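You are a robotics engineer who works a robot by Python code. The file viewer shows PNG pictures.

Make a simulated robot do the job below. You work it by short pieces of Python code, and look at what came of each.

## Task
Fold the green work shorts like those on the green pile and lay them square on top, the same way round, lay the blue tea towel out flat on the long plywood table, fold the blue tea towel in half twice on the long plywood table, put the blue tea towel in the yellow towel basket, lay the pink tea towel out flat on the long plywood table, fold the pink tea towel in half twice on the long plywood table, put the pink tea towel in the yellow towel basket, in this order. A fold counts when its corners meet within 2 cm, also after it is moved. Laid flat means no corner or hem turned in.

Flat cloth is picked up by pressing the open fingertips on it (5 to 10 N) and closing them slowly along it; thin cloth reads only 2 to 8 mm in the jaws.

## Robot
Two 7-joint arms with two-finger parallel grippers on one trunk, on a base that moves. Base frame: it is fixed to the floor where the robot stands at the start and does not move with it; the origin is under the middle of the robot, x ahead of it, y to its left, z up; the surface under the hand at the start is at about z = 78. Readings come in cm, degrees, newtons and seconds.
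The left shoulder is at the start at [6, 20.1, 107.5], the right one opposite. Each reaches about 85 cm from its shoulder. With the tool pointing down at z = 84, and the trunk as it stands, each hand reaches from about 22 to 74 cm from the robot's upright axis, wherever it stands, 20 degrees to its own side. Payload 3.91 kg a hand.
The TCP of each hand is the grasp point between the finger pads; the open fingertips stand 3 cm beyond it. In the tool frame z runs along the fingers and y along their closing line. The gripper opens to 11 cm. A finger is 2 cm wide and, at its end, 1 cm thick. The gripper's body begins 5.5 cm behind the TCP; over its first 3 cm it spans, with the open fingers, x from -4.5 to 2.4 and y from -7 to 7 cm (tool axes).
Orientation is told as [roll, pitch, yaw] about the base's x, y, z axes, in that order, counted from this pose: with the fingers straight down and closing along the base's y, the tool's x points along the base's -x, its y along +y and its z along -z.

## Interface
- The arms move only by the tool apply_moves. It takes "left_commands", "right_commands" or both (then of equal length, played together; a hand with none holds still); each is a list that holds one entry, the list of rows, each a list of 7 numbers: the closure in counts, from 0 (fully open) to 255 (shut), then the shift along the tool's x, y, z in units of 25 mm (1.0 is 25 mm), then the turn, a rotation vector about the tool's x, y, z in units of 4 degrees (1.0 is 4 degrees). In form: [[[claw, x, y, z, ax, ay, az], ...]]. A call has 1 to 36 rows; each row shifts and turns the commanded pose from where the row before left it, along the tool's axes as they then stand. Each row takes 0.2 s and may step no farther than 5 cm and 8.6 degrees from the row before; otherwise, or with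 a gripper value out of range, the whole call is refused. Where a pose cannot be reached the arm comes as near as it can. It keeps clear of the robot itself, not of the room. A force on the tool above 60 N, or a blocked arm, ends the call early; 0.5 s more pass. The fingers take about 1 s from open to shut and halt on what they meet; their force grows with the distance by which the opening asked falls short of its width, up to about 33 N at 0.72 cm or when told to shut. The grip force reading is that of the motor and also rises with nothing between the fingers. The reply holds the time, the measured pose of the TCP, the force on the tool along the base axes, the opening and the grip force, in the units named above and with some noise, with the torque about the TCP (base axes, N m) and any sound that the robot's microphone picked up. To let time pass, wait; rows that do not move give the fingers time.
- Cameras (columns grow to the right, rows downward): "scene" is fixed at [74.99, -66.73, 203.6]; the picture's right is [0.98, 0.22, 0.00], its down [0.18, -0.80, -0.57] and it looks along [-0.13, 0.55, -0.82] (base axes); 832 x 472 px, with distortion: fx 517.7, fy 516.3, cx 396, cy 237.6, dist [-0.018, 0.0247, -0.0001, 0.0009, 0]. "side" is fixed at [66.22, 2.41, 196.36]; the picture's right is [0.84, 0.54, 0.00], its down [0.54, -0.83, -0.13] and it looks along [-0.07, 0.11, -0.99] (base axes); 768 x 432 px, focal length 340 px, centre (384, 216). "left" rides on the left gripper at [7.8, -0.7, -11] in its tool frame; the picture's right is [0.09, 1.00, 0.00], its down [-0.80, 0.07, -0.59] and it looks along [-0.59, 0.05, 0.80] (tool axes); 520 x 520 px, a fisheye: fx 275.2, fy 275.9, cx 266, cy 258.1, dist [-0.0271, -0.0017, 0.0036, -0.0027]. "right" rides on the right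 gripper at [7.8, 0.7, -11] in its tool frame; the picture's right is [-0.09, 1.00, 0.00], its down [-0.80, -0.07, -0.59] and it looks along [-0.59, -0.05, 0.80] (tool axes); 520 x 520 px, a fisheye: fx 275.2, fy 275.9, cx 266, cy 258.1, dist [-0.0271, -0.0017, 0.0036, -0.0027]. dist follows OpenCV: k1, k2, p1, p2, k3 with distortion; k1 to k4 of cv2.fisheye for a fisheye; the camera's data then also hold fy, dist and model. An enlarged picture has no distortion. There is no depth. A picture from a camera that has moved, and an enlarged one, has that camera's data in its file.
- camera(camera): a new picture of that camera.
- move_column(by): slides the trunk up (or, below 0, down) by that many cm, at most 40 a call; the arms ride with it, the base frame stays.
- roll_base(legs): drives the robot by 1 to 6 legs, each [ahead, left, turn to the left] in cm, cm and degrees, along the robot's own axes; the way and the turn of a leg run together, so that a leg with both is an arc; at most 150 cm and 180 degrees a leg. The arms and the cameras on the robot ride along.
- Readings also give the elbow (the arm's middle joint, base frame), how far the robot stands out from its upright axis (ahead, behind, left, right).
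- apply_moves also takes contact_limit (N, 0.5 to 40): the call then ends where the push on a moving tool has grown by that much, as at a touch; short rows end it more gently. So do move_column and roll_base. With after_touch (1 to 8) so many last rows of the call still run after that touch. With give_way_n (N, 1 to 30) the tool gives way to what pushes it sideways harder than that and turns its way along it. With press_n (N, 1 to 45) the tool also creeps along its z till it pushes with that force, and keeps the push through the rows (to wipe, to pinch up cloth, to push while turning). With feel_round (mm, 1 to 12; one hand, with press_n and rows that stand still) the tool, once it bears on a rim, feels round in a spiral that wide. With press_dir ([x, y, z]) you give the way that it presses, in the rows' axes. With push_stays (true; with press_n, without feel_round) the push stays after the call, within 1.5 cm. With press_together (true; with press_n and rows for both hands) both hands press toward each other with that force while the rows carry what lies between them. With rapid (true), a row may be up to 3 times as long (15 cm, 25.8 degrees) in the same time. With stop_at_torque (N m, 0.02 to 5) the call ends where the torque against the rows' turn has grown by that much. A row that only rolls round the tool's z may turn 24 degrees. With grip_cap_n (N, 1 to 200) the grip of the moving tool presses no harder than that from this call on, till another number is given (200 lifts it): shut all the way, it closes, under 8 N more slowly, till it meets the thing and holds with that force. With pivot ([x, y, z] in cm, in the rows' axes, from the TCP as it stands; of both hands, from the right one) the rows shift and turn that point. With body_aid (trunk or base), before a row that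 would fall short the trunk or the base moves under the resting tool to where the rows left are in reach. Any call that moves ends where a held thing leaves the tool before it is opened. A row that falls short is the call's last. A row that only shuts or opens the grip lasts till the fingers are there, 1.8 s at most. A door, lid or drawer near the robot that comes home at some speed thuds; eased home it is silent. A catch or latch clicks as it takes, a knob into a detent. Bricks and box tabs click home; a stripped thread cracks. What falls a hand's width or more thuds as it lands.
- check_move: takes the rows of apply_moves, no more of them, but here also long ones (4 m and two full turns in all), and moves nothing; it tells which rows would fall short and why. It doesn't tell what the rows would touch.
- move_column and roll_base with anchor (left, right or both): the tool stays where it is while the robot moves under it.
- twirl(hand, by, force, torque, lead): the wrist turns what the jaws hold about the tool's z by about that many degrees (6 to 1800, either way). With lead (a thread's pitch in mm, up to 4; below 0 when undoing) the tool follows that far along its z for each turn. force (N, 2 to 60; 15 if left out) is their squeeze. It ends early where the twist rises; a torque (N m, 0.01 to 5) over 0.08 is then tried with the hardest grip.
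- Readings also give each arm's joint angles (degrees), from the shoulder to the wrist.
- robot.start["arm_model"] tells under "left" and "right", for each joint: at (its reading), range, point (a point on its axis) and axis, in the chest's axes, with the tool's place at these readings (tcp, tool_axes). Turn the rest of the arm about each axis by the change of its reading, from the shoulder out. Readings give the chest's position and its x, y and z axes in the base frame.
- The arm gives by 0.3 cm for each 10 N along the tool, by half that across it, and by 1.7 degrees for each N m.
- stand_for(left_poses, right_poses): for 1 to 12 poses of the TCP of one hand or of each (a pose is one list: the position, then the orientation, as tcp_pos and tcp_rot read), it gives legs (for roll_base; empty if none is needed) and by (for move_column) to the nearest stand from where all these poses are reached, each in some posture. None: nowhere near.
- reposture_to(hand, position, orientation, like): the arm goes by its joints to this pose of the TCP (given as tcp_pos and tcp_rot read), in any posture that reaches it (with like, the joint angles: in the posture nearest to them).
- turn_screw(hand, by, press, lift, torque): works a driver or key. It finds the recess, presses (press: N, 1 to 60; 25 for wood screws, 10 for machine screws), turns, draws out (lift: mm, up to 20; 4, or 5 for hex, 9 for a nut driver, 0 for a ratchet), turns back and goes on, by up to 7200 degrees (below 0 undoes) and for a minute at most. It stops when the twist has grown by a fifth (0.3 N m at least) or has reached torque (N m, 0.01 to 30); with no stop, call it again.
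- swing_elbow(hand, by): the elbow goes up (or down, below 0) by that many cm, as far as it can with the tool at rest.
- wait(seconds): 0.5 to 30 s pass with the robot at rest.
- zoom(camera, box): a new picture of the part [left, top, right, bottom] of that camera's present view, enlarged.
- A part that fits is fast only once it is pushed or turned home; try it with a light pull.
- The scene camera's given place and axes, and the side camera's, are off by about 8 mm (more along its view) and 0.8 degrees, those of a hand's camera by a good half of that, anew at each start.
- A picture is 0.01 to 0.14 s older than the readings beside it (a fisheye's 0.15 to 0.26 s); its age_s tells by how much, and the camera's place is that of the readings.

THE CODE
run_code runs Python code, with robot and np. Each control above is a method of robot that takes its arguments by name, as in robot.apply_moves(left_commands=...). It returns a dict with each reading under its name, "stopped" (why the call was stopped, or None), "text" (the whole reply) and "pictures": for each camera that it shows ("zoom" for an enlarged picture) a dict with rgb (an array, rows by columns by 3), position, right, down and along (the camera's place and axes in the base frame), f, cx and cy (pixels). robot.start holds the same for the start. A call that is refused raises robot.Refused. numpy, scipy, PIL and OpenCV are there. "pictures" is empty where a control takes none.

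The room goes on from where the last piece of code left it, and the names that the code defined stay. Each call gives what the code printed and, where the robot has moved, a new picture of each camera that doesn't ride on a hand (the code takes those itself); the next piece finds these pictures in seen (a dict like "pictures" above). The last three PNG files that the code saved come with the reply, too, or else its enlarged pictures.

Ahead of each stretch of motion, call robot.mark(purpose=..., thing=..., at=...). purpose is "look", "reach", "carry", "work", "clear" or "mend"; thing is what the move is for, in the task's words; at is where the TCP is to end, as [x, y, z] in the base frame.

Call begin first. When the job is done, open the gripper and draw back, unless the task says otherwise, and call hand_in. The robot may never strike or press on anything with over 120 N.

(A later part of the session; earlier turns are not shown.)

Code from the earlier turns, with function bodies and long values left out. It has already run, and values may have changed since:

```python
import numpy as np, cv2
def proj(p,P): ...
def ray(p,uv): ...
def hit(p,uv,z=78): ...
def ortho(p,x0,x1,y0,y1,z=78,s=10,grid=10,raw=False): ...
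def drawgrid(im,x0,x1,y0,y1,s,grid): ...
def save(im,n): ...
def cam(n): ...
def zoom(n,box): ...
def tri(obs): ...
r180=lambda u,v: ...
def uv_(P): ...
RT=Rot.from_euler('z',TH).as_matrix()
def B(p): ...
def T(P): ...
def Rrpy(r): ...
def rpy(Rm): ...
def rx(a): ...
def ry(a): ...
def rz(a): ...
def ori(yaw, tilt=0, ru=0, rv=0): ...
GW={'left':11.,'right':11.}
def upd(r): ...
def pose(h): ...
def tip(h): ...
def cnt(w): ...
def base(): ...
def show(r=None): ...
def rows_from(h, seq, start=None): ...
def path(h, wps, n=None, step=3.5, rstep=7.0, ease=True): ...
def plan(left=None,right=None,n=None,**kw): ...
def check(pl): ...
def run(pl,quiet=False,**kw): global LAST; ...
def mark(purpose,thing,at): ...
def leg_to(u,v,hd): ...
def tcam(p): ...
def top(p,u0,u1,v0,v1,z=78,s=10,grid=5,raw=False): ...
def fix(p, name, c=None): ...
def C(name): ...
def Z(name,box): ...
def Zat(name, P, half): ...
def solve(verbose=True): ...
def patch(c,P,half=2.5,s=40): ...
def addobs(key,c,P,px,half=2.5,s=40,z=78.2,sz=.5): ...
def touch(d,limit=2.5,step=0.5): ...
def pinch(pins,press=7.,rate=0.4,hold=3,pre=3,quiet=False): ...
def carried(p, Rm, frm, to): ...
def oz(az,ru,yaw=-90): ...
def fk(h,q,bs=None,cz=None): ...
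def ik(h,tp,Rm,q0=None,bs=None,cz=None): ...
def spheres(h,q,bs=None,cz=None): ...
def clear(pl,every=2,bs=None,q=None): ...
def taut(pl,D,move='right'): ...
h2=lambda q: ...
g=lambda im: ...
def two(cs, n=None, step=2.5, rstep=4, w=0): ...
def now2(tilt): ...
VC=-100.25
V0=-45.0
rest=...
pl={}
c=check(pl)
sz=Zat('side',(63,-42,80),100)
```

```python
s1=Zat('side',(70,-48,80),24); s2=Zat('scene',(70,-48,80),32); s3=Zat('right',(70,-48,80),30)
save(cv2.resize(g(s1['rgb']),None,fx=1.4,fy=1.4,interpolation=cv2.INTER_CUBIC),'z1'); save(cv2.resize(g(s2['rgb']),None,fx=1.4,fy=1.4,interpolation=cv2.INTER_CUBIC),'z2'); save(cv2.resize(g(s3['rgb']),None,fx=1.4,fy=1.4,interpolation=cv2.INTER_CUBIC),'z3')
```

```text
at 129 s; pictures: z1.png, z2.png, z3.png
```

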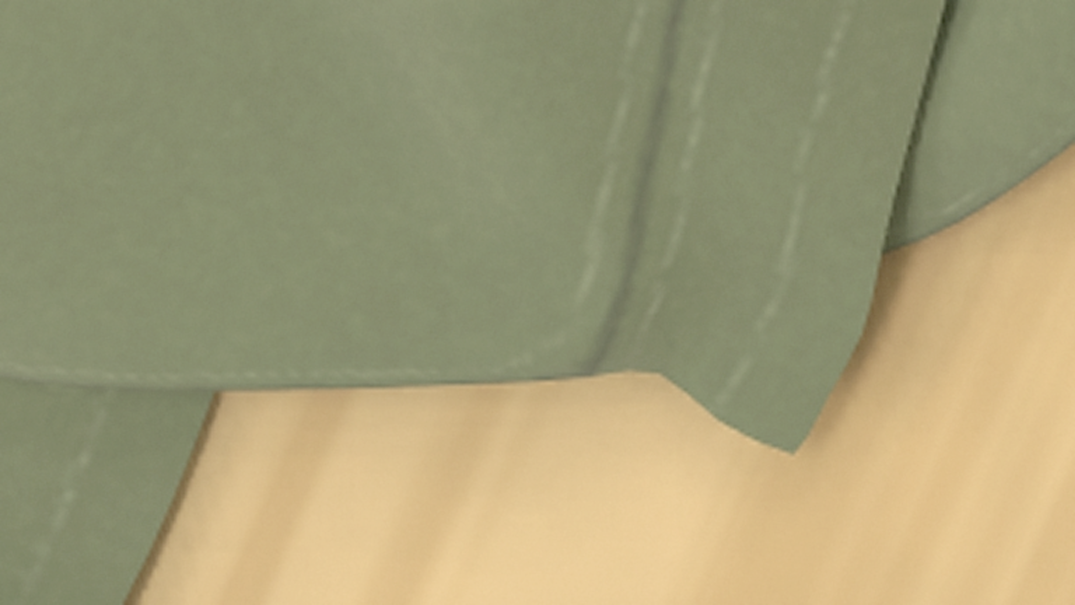

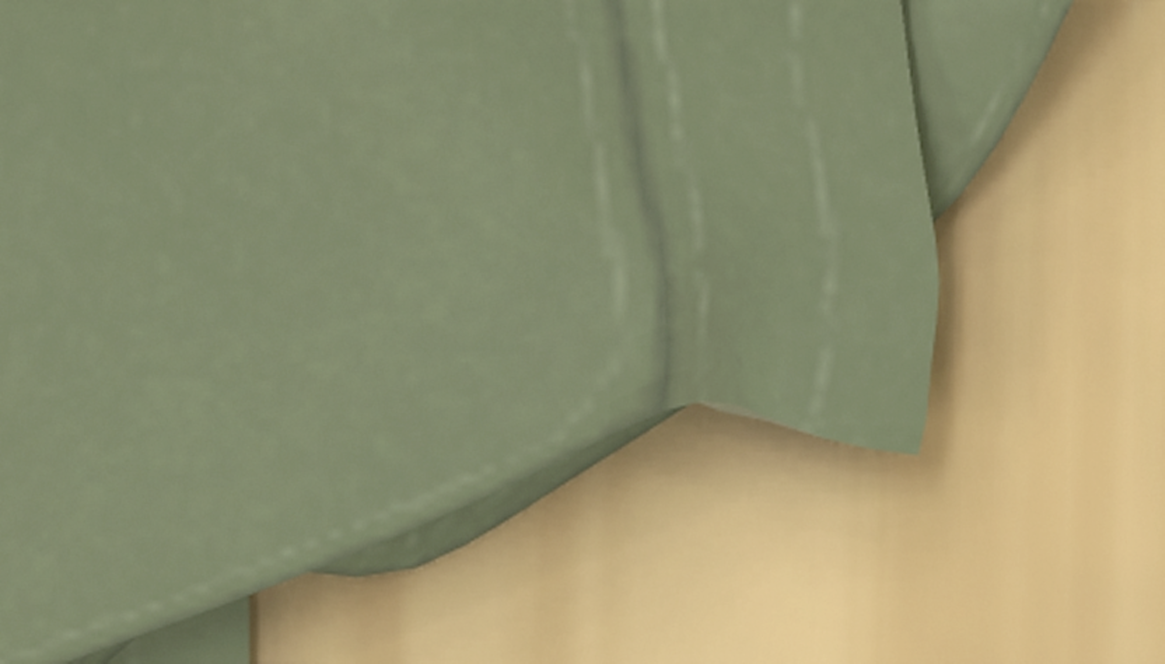

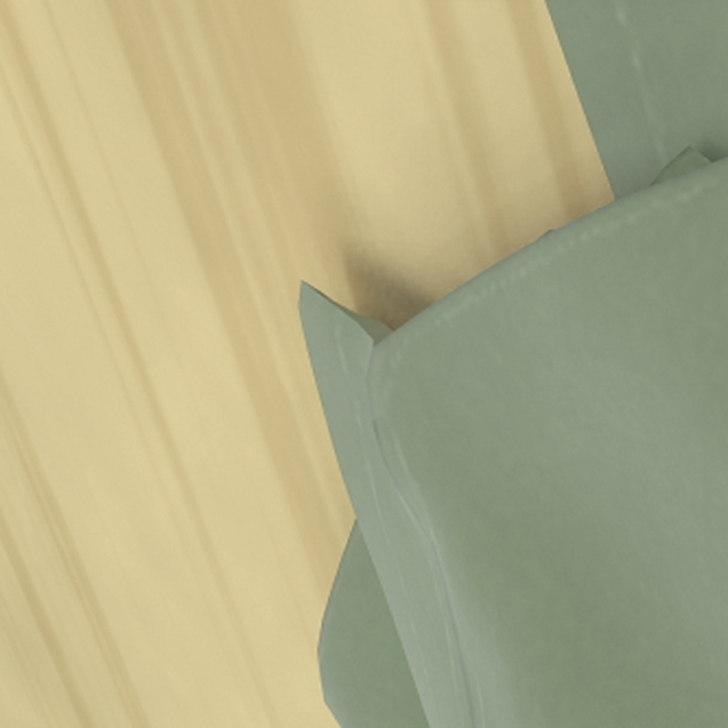

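```python
k=lambda q,f=1.4:(q[0]/f,q[1]/f)
print('corner',tri([(s1,k((794,455))),(s2,k((920,454))),(s3,k((302,281)))]))
print('corner 2',tri([(s1,k((794,455))),(s2,k((920,454)))]))
print('band seam end',tri([(s1,k((592,376))),(s2,k((664,412))),(s3,k((377,342)))]))
print('hem L4 meets',hit(s1,k((219,393)),78.3),hit(s2,k((248,597)),78.3))
print('edge pt',tri([(s1,k((219,393))),(s2,k((300,572)))]))
print('low piece',hit(s2,k((400,572)),78.3),hit(s2,k((680,408)),78.3),hit(s2,k((935,217)),78.3))
```

```text
corner (array([ 74.10751707, -48.62492099,  78.94156167]), [0.03, 0.21, 0.24])
corner 2 (array([ 74.16438973, -48.76288069,  78.62415733]), [0.03, 0.03])
band seam end (array([ 70.88313242, -48.57739501,  79.67598729]), [0.02, 0.17, 0.18])
hem L4 meets [ 66.0028143  -51.50824898  78.3       ] [ 65.89290085 -51.01986643  78.3       ]
edge pt (array([ 66.24763573, -50.97897576,  79.75790723]), [0.25, 0.25])
low piece [ 67.76798576 -50.58239794  78.3       ] [ 71.19103992 -48.36872287  78.3       ] [ 74.35695229 -45.80596766  78.3       ]
at 129 s; pictures: none, as the robot has not moved
```

```python
def repost(h,tp,Rm,like=None):
    tc=np.asarray(tp,float)-3*Rm[:,2]; kw={} if like is None else dict(like=[float(a) for a in like])
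    r=upd(robot.reposture_to(hand=h,position=[float(a) for a in B(tc)],orientation=[float(a) for a in rpy(RT@Rm)],**kw)); show(r); return r
RL=ori(0,tilt=30)
ql,e_=ik('left',(73.9,-50.3,86),RL,[-20,65,0,50,-20,40,20]); print(np.round(ql),e_)
mark('mend','green work shorts, top waist corner',(72.5,-50.3,81.5))
pl=plan(right=[((50,-66,94),ori(50,rv=35),4),((58,-72,97),ori(0,tilt=25),4)]); c=check(pl); q=clear(pl,3)
```

```text
[-30.  82. -13.  40. -26.  44.  42.] 0.0015164358535943695
15 rows: every row is in reach
row, arm-arm gap, ik err [(0, 4.6, 0.0), (3, 4.9, 0.0), (6, 5.2, 0.0), (9, 6.2, 0.0), (12, 6.9, 0.0), (14, 7.0, 0.0)]
{'left': array([-84.,  76., -63., 137., -30., -30.,  -8.]), 'right': array([ 20.,  26.,  16.,  98., -40.,  35.,  17.])}
at 129 s; pictures: scene, side
```

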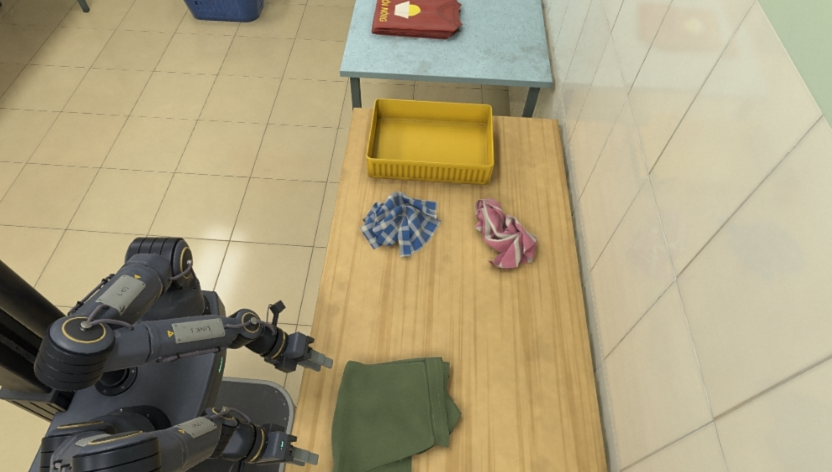

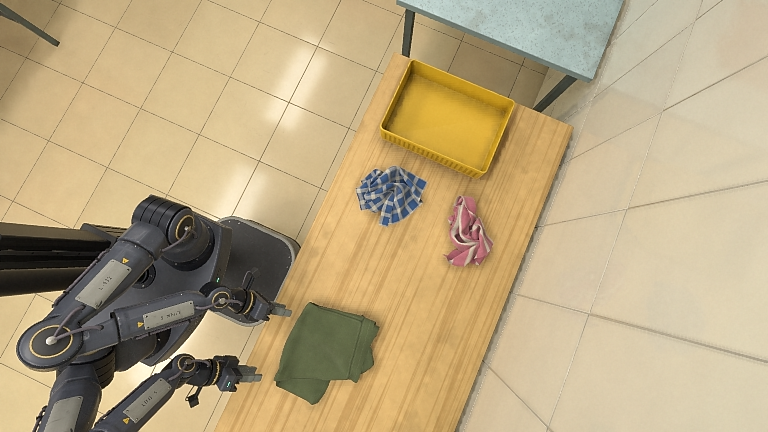

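```python
pl=plan(left=[((60,-40,91),ori(-45,rv=35),4),((73.9,-50.3,82),RL,4)],right=[((50,-66,94),ori(50,rv=35),4),((58,-72,97),ori(0,tilt=25),4)]); c=check(pl); q=clear(pl,3)
print(np.round(fk('left',q['left'])[2][3]))
```

```text
16 rows: every row is in reach
row, arm-arm gap, ik err [(0, 5.6, 0.0), (3, 13.6, 0.0), (6, 16.6, 0.0), (9, 16.0, 0.0), (12, 13.0, 0.0), (15, 11.2, 0.0)]
{'left': array([-34.,  88., -32.,  39.,  -2.,  39.,  34.]), 'right': array([ 19.,  26.,  15.,  98., -39.,  34.,  17.])}
[ 36. -39. 115.]
at 129 s; pictures: scene, side
```

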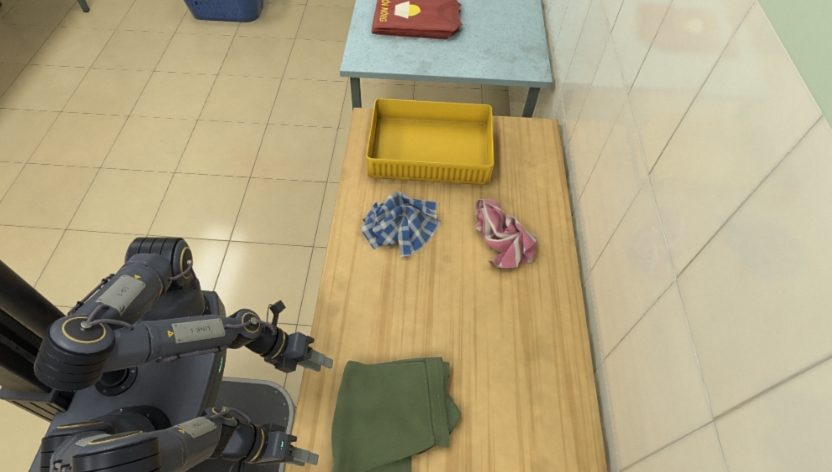

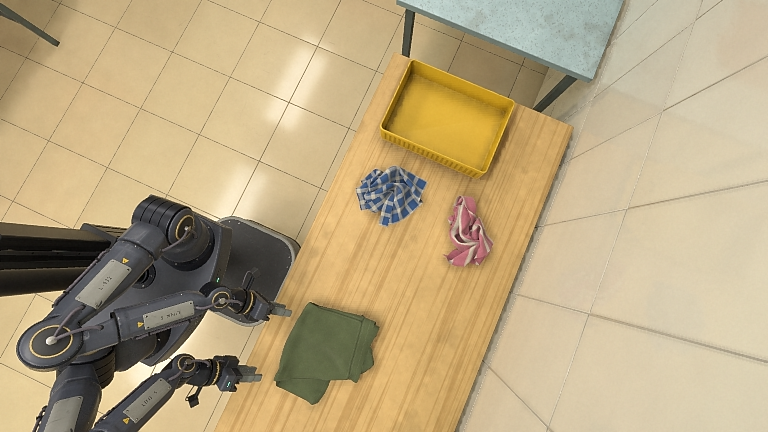

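```python
def pdir(h):  # straight down, in the tool's axes
    return [float(a) for a in pose(h)[1].T@np.array([0,0,-1.])]
r=run(pl,quiet=True)
r=run(plan(left=[((73.9,-50.3,79.4),None,None)],step=1.2,ease=False),quiet=True)
p=tip('left'); Rm=pose('left')[1]
pl={'left':[(p,Rm,4)]*6+[(p+np.array([0,-5.,0])*f,Rm,4) for f in np.linspace(.125,1,8)]}
r=run(pl,press_n=4,press_dir=pdir('left'))
a=Zat('left',(72,-51,79),70); save(g(a['rgb']),'z1'); save(g(Zat('scene',(70,-48,80),45)['rgb']),'z2')
```

```text
left tip [ 73.97 -55.09  78.77] zdir [ 0.5   0.   -0.87] w 3.88 gf 1.0 F [0.2 2.4 3.6] q [-33.7, 97.2, -29.7, 24.8, -6.2, 44.7, 40.0] elb [ 36. -41. 110.]
right tip [ 57.97 -71.99  97.2 ] zdir [ 0.42 -0.01 -0.91] w 3.97 gf 0.0 F [ 0.   0.2 -0.3] q [8.4, 24.2, 1.4, 99.3, -30.6, 31.6, 10.5] elb [ 22. -75. 136.]
base [  2.2 -41.8  -0.2] chest z 107.55 t 137.3
at 138 s; pictures: scene, side, z1.png, z2.png
```

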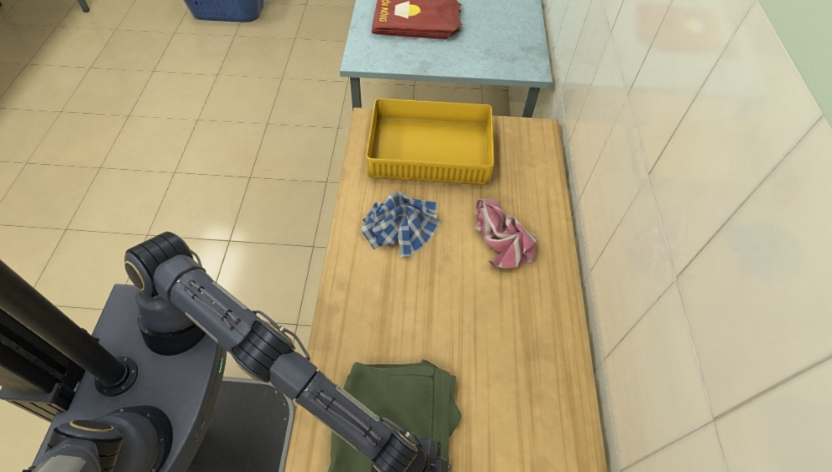

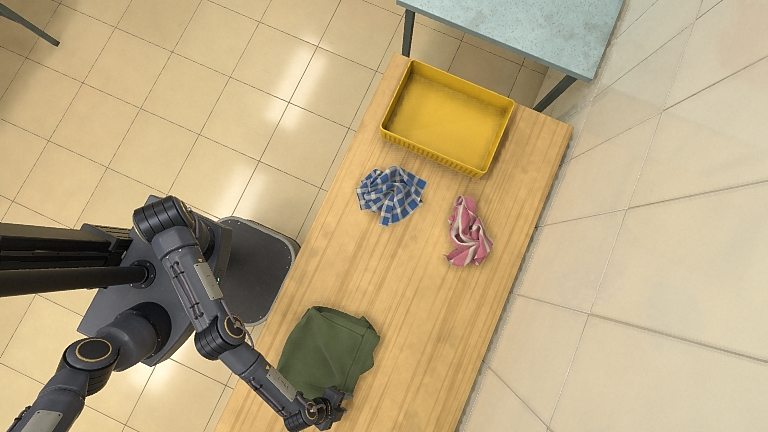

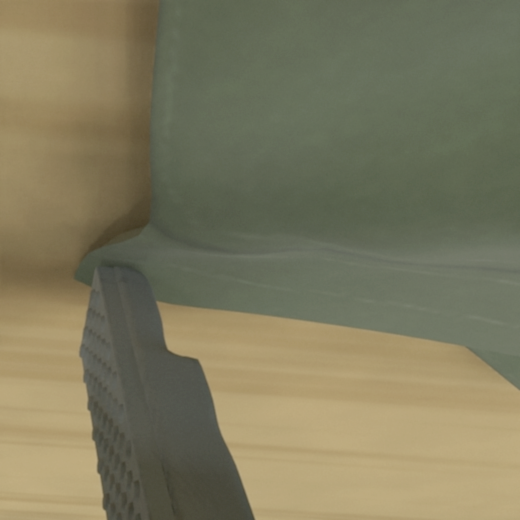

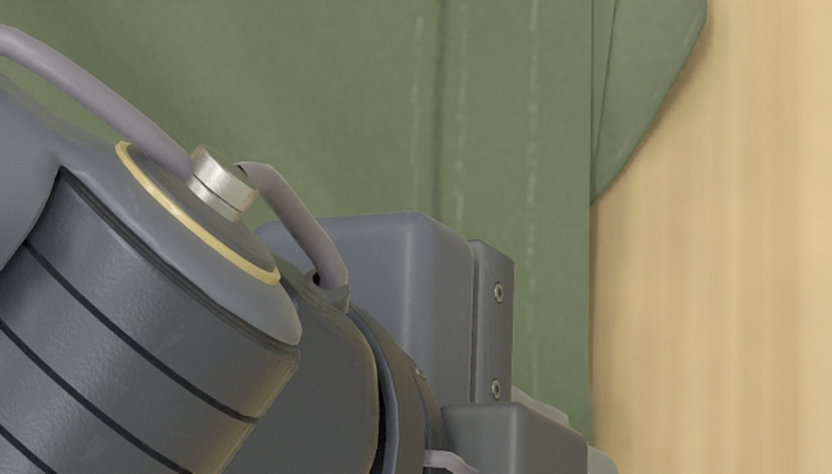

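```python
r=run(plan(left=[((73.8,-54.6,81),None,None),((73.4,-50.9,81),None,None),((73.4,-50.4,79.5),None,None)],step=1.2),quiet=True)
a=Zat('left',(72,-50.5,79),70); save(g(a['rgb']),'z2')
def pinch(pins,press=7.,rate=0.4,hold=3,pre=6,quiet=False):
    n=int(max(np.ceil(GW[h]/rate) for h in pins)); pl={}
    for h,dr in pins.items():
        p=tip(h); Rm=pose(h)[1]; w0=GW[h]; s=[(p,Rm,w0)]*pre
        for i in range(1,n+hold+1):
            w=max(w0*(1-i/n),0); fr=min(max(i-1,0)/n,1)
            s.append((p+(0 if dr is None else np.asarray(dr,float)*(w0-0.4)/2*fr),Rm,w))
        pl[h]=s
    d=np.mean([pdir(h) for h in pins],0)
    return run(pl,press_n=press,press_dir=[float(x) for x in d],quiet=quiet)
r=pinch({'left':(0,1,0)},press=6)
a=Zat('left',(72,-49,79),70); save(g(a['rgb']),'z1')
```

```text
left tip [ 73.36 -48.86  78.88] zdir [ 0.51 -0.01 -0.86] w 0.4 gf 33.2 F [ 0.3 -1.4  5.8] q [-33.4, 86.8, -28.7, 46.6, -6.5, 30.7, 36.0] elb [ 37. -39. 116.]
right tip [ 57.97 -72.    97.2 ] zdir [ 0.42 -0.01 -0.91] w 3.97 gf 0.1 F [-0.2  0.1 -0.4] q [8.4, 24.2, 1.4, 99.3, -30.6, 31.6, 10.6] elb [ 22. -75. 136.]
base [  2.2 -41.8  -0.2] chest z 107.55 t 144.5
at 145 s; pictures: scene, side, z2.png, z1.png
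```

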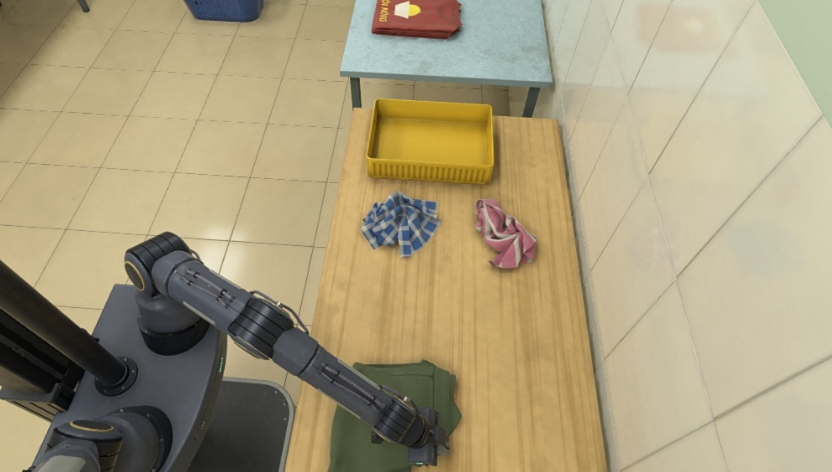

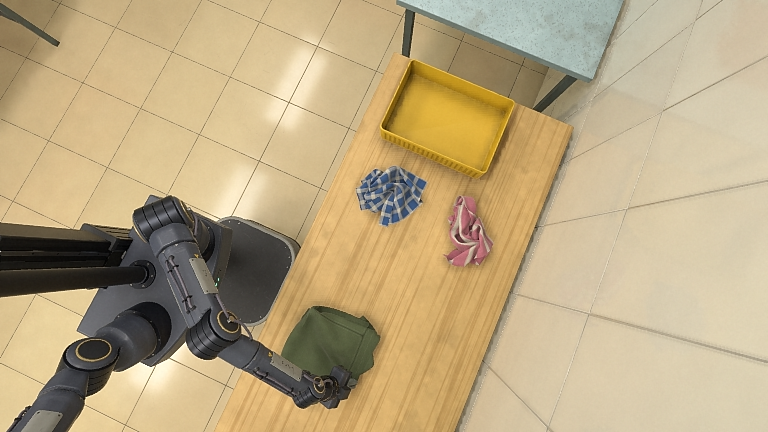

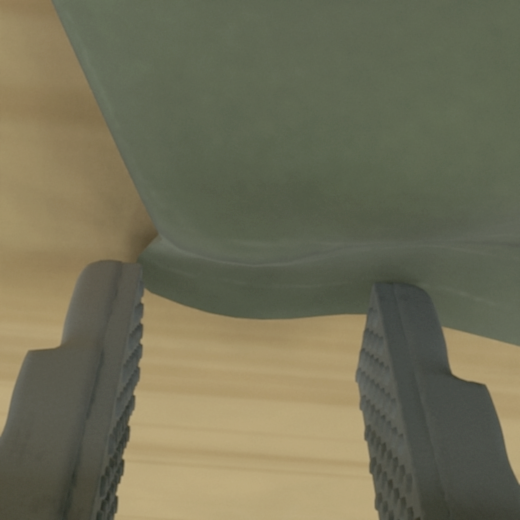

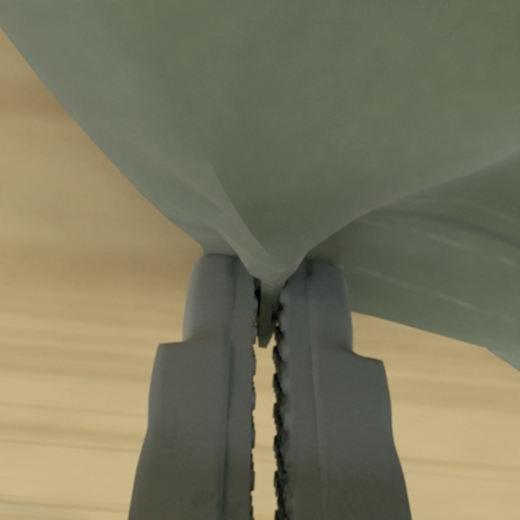

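```python
pl=plan(left=[((72.5,-46,84),None,0),((71,-34,92),ori(0,tilt=30,ru=-10),0),((70,-18,93),ori(0,tilt=30,ru=-20),0)],step=2.5); c=check(pl)
mark('mend','green work shorts',(69,-17,96)); r=run(pl)
sz=Zat('side',(63,-38,80),100); save(g(ortho(sz,40,90,-65,-10,78.8,18,5)),'o1'); save(g(Zat('scene',(64,-38,80),100)['rgb']),'z3')
```

```text
17 rows: every row is in reach
left tip [ 69.84 -17.93  92.91] zdir [ 0.5  -0.29 -0.82] w 0.4 gf 33.5 F [ 0.1 -0.2 -1.2] q [13.0, 43.9, 5.0, 77.4, 2.0, 28.9, -11.3] elb [ 31.  -9. 129.]
right tip [ 57.98 -71.9   97.22] zdir [ 0.42 -0.01 -0.91] w 3.97 gf 0.1 F [-0.3 -0.1 -0.4] q [8.4, 24.2, 1.4, 99.3, -30.6, 31.5, 10.5] elb [ 22. -75. 136.]
base [  2.2 -41.8  -0.2] chest z 107.54 t 148.9
at 149 s; pictures: scene, side, o1.png, z3.png
```

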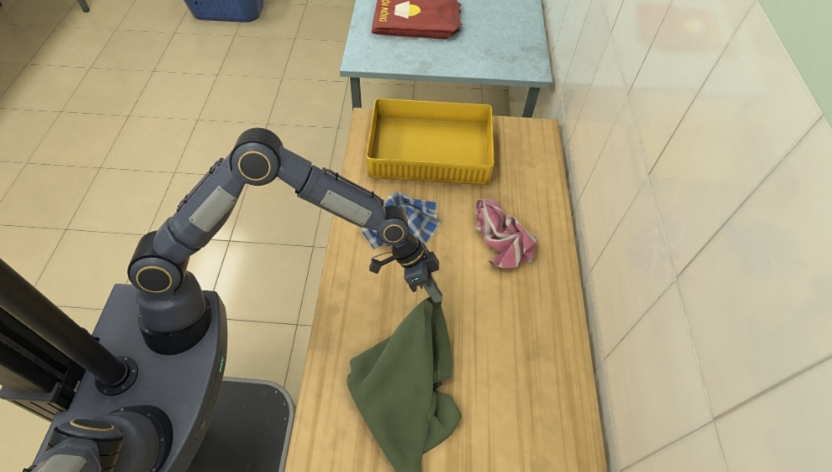

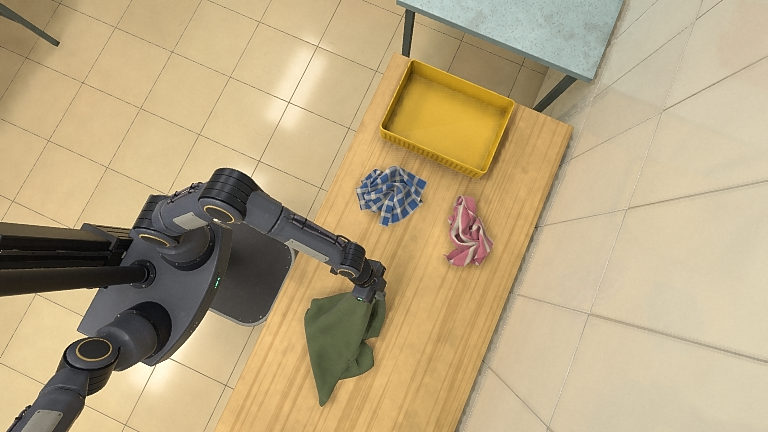

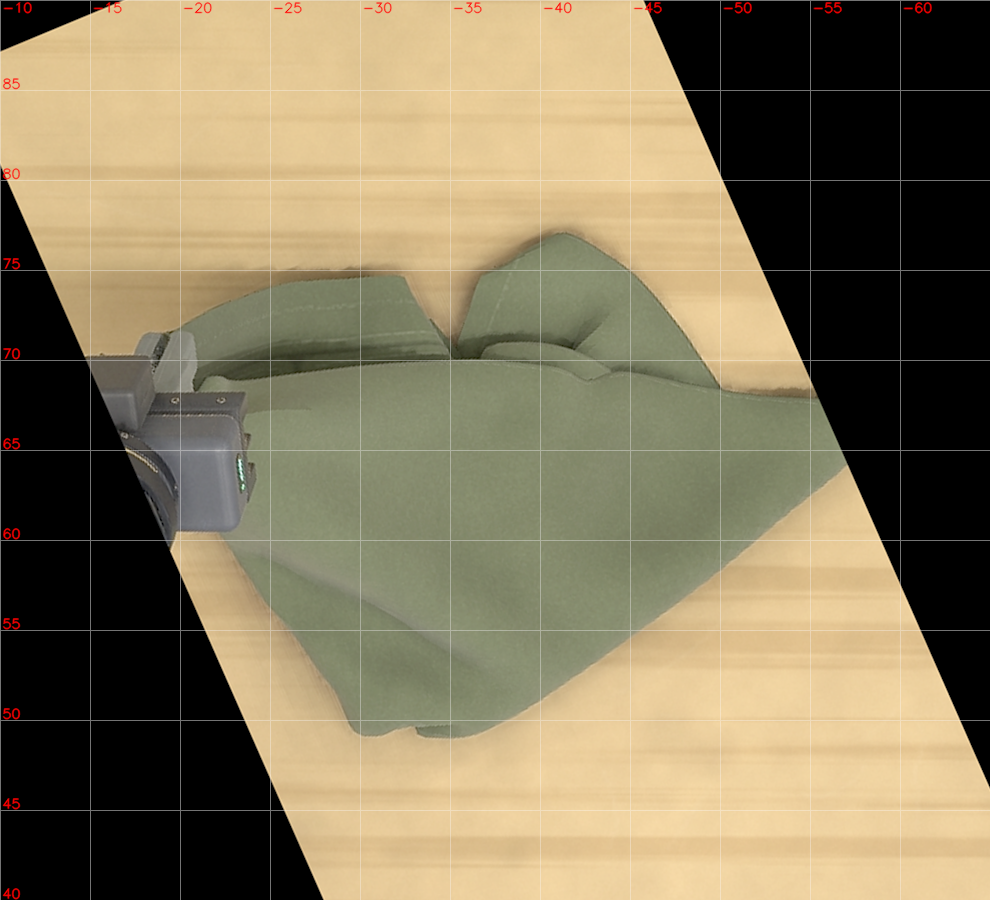

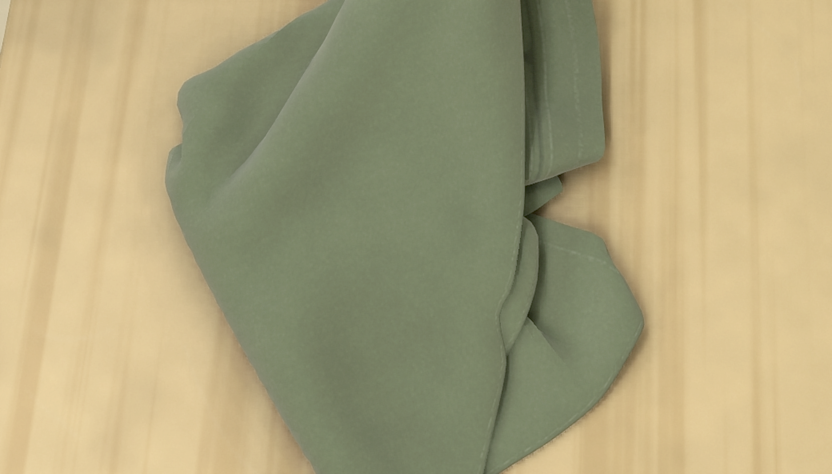

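```python
pl=plan(left=[((67,-8,100),ori(0,tilt=30,ru=-30),0),((60,1,103),ori(0,tilt=30,ru=-35),0)],step=2.5); c=check(pl)
mark('mend','green work shorts',(59,2,105)); r=run(pl)
sz=Zat('side',(63,-26,80),120); save(g(ortho(sz,40,90,-55,5,78.8,17,5)),'o1'); save(g(Zat('scene',(64,-24,82),120)['rgb']),'z3')
```

```text
12 rows: every row is in reach
left tip [ 59.97   1.08 102.94] zdir [ 0.5  -0.49 -0.71] w 0.4 gf 33.4 F [ 0.9 -0.3 -1.4] q [46.9, 32.5, 18.7, 68.5, 19.6, 62.0, -34.8] elb [ 21.   0. 130.]
right tip [ 57.99 -71.85  97.24] zdir [ 0.42 -0.01 -0.91] w 3.97 gf 0.1 F [-0.4  0.2 -0.4] q [8.4, 24.2, 1.4, 99.2, -30.6, 31.6, 10.5] elb [ 22. -75. 136.]
base [  2.2 -41.8  -0.2] chest z 107.54 t 151.7
at 154 s; pictures: scene, side, o1.png, z3.png
```

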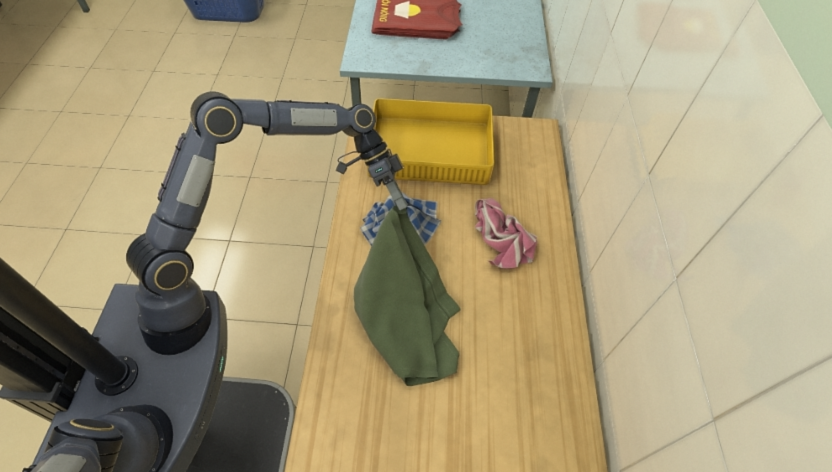

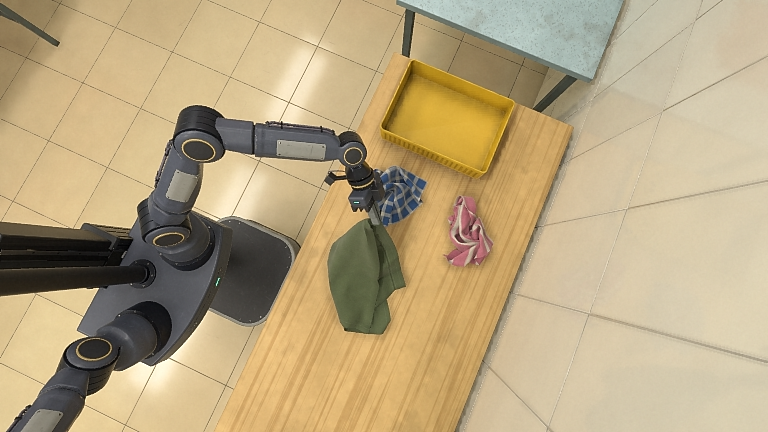

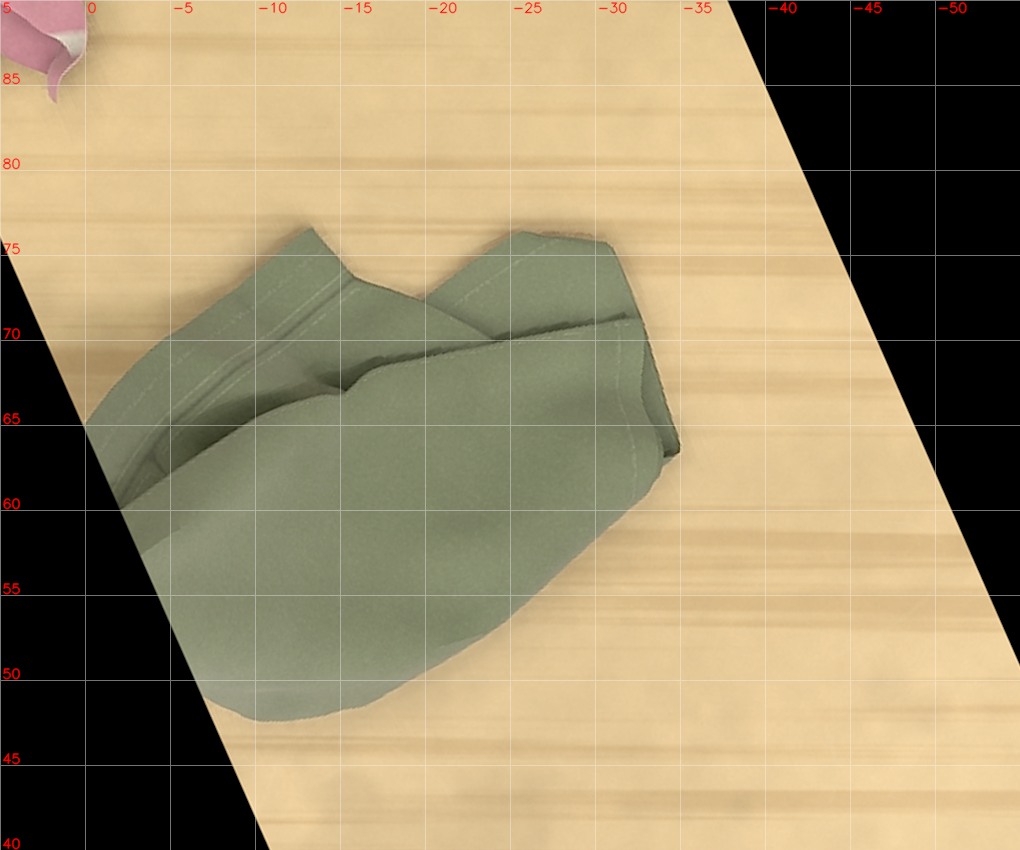

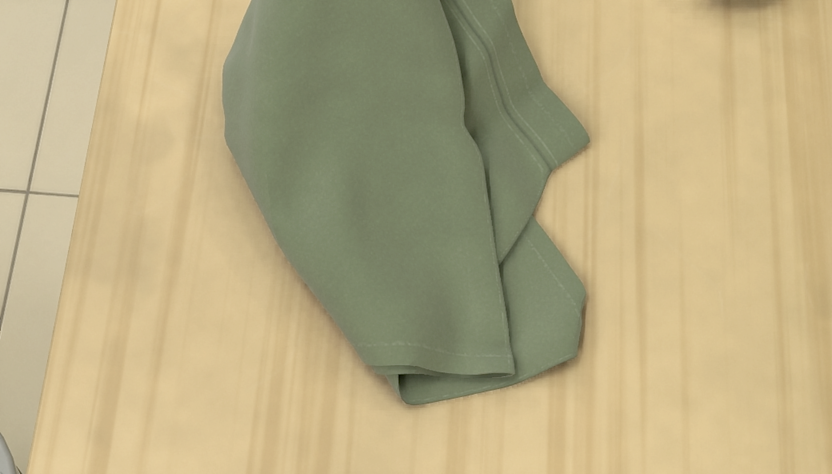

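```python
mark('mend','green work shorts, second waist corner',(73,-12.5,84))
r=upd(robot.roll_base(legs=[leg_to(7,-15,0)],anchor='left')); show(r)
RR=ori(38.5,tilt=10)
pl=plan(right=[((72,-22,92),ori(30,tilt=12),4),((73.9,-11.9,82.5),RR,4)]); c=check(pl); q=clear(pl,3)
if 'every row' in c['text']:
    r=run(pl); a=Zat('right',(73,-12,79),110); save(g(a['rgb']),'z1'); save(g(ortho(a,66,82,-20,-4,78.4,45,1)),'o1')
```

```text
left tip [ 59.97   1.   102.96] zdir [ 0.5  -0.49 -0.71] w 0.4 gf 32.5 F [ 0.4  0.1 -1.3] q [23.4, 17.6, 22.1, 109.5, 19.3, 25.6, -14.9] elb [ 23.  20. 136.]
right tip [ 62.89 -44.85  97.22] zdir [ 0.42 -0.   -0.91] w 3.97 gf 0.0 F [-0.5 -0.  -0.5] q [8.4, 24.2, 1.4, 99.2, -30.6, 31.6, 10.5] elb [ 27. -48. 136.]
base [  7.  -14.9  -0.1] chest z 107.54 t 160.3
14 rows: every row is in reach
row, arm-arm gap, ik err [(0, 29.3, 0.0), (3, 28.7, 0.0), (6, 21.7, 0.0), (9, 16.2, 0.0), (12, 14.5, 0.0), (13, 13.9, 0.0)]
{'left': array([ 23.,  18.,  22., 110.,  19.,  26., -15.]), 'right': array([-14.,  81.,  12.,  38., -31.,  61.,  -9.])}
left tip [ 59.98   1.11 102.95] zdir [ 0.5  -0.5  -0.71] w 0.4 gf 33.1 F [ 0.4  0.1 -1.2] q [23.5, 17.5, 22.2, 109.5, 19.4, 25.6, -15.0] elb [ 23.  20. 136.]
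right tip [ 73.95 -12.01  82.56] zdir [ 0.14  0.11 -0.99] w 3.97 gf 0.1 F [-0.3  0.  -0.3] q [-14.6, 79.1, 11.0, 40.7, -30.7, 60.2, -8.1] elb [ 45. -30. 116.]
base [  7.  -14.9  -0.1] chest z 107.54 t 164.8
at 166 s; pictures: scene, side, z1.png, o1.png
```

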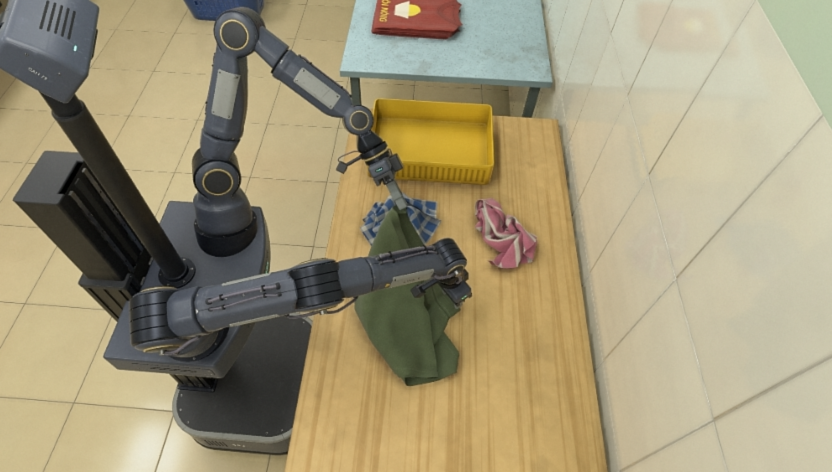

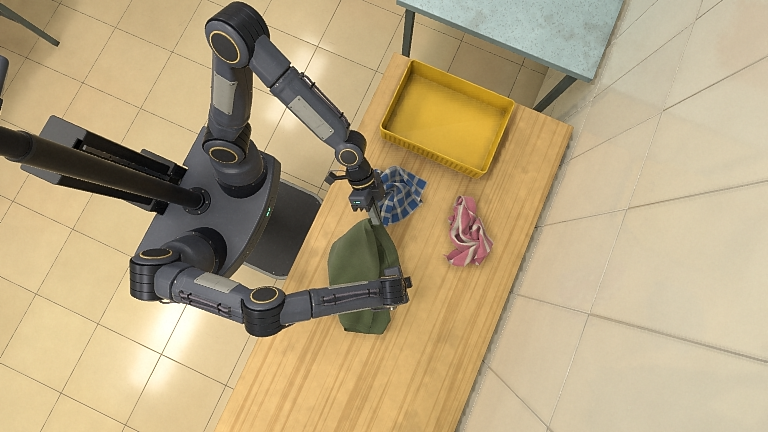

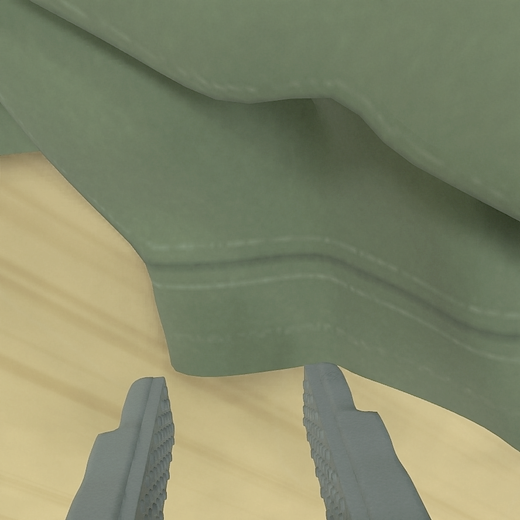

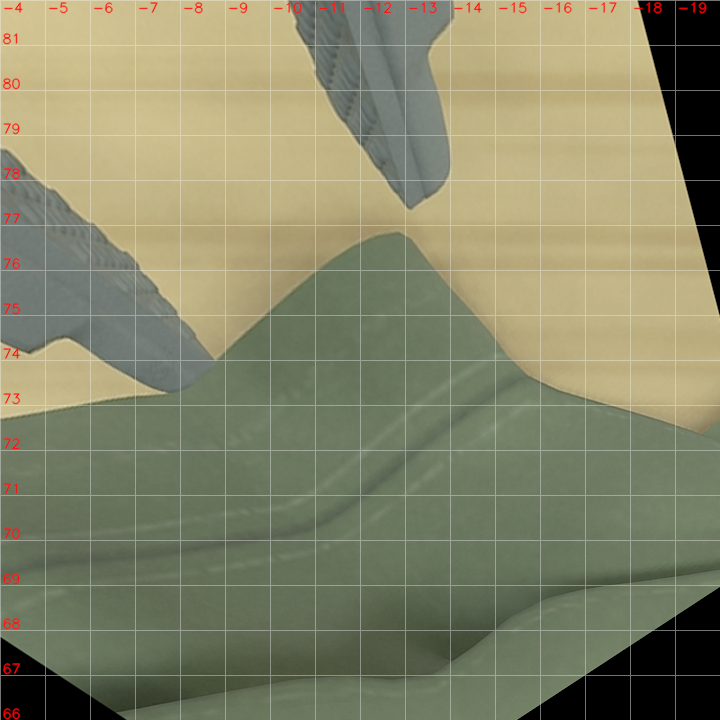

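```python
r=run(plan(right=[((73.8,-11.8,79.0),None,None)],step=1.2,ease=False),quiet=True)
r=pinch({'right':(-.62,.78,0)},press=6)
a=Z('right',[190,150,350,310]); save(g(a['rgb']),'z1')
```

```text
left tip [ 59.97   1.09 102.97] zdir [ 0.5  -0.5  -0.71] w 0.4 gf 33.1 F [ 0.5  0.  -1.5] q [23.5, 17.5, 22.1, 109.5, 19.3, 25.6, -15.0] elb [ 23.  20. 136.]
right tip [ 72.74 -10.43  78.53] zdir [ 0.14  0.11 -0.98] w 0.62 gf 13.2 F [ 0.  -1.1  6.4] q [-15.3, 82.5, 9.8, 42.2, -31.0, 55.4, -5.9] elb [ 45. -28. 115.]
base [  7.  -14.9  -0.1] chest z 107.55 t 175.7
at 176 s; pictures: scene, side, z1.png
```

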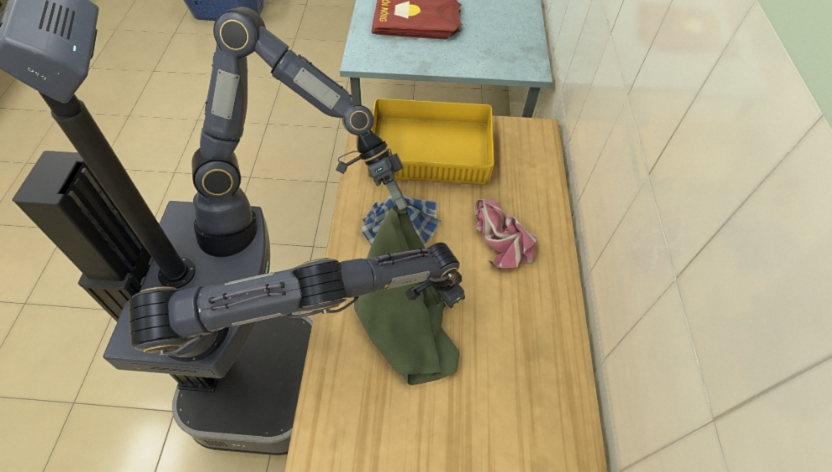

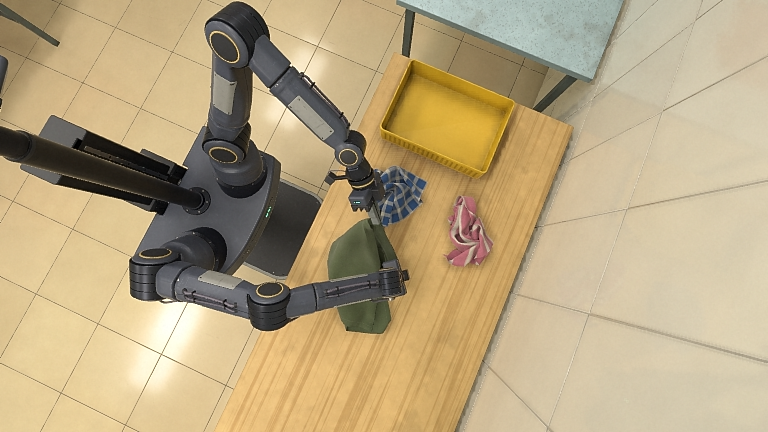

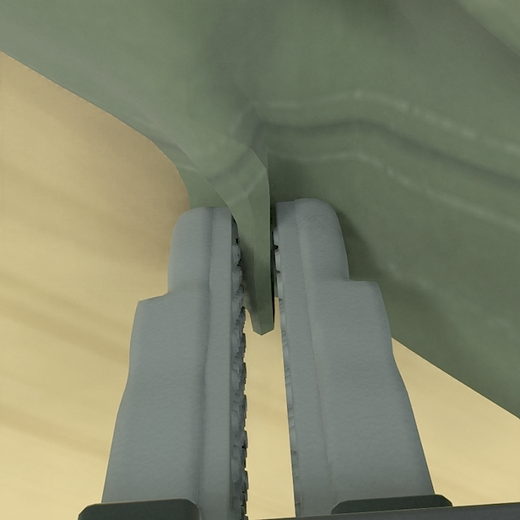

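```python
pl=plan(left=[((59,0,110),ori(-40,ru=-25,rv=28),0),((55,-5,120),ori(-90,ru=-15,rv=30),0),((48,-9,130),ori(-135,ru=-5,rv=32),0)],
        right=[((71,-14,88),ori(35,rv=12),0),((63,-26,108),ori(28,rv=22),0),((48,-39,130),ori(20,rv=32),0)],step=2.8,rstep=6)
print([round(float(np.linalg.norm(a[0]-b[0])),1) for a,b in zip(pl['left'],pl['right'])]); c=check(pl); q=clear(pl,3)
```

```text
[29.4, 28.5, 27.4, 26.4, 25.6, 25.1, 24.7, 24.4, 24.3, 24.4, 24.6, 24.8, 25.0, 25.2, 25.3, 25.5, 25.6, 25.9, 26.2, 26.5, 27.0, 27.4, 27.9, 28.4, 28.9, 29.4, 29.8, 30.0]
28 rows: every row is in reach
row, arm-arm gap, ik err [(0, 11.5, 0.0), (3, 11.0, 0.0), (6, 11.5, 0.0), (9, 12.6, 0.0), (12, 14.5, 0.0), (15, 15.9, 0.0), (18, 16.7, 0.0), (21, 16.9, 0.0), (24, 17.7, 0.0), (27, 17.7, 0.0)]
{'left': array([ -9.,   8.,  46.,  81., -39.,  85., -88.]), 'right': array([-19.,  -9.,   6.,  84., -28.,  81.,  -3.])}
at 176 s; pictures: scene, side
```

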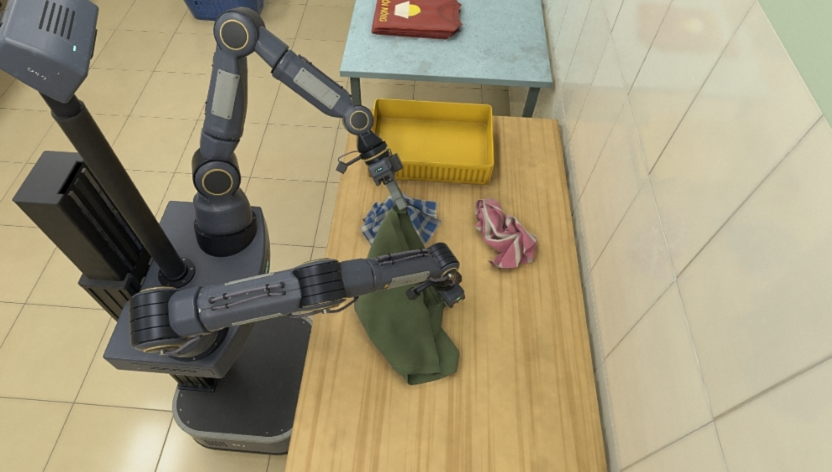

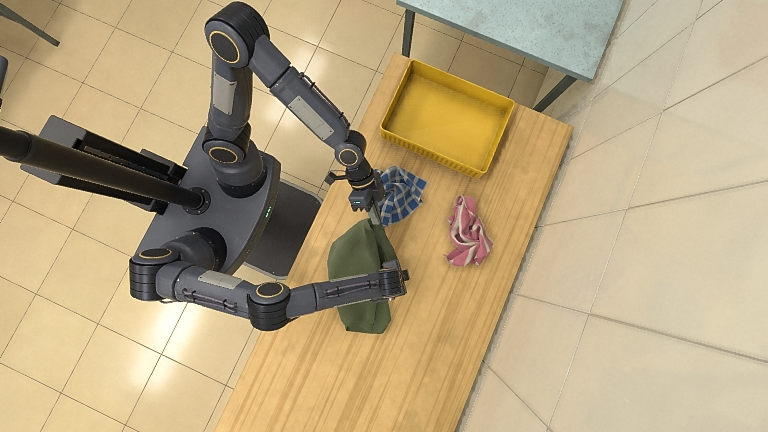

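```python
mark('mend','green work shorts',(40,-35,132))
r=run(pl,quiet=True)
r=upd(robot.roll_base(legs=[leg_to(-1,-26,0)])); show(r)
save(g(Zat('scene',(40,-35,105),150)['rgb']),'z3'); save(g(Zat('side',(40,-35,105),130)['rgb']),'z2')
cl=C('left'); cr=C('right'); save(g(np.hstack([cl['rgb'],cr['rgb']])),'z1')
```

```text
left tip [ 39.89 -20.29 129.99] zdir [ 0.53 -0.09 -0.85] w 0.34 gf 33.0 F [-0.2 -1.6 -1.6] q [-9.2, 7.0, 45.6, 81.3, -38.4, 85.2, -87.4] elb [  9.   5. 139.]
right tip [ 39.93 -49.98 129.69] zdir [ 0.52  0.01 -0.85] w 0.47 gf 33.0 F [ 0.1  2.7 -1.5] q [-20.6, -9.2, 4.4, 85.2, -28.4, 81.3, -2.5] elb [  0. -59. 138.]
base [ -1.  -26.    0.1] chest z 107.54 t 184.0
at 187 s; pictures: scene, side, z3.png, z2.png, z1.png
```

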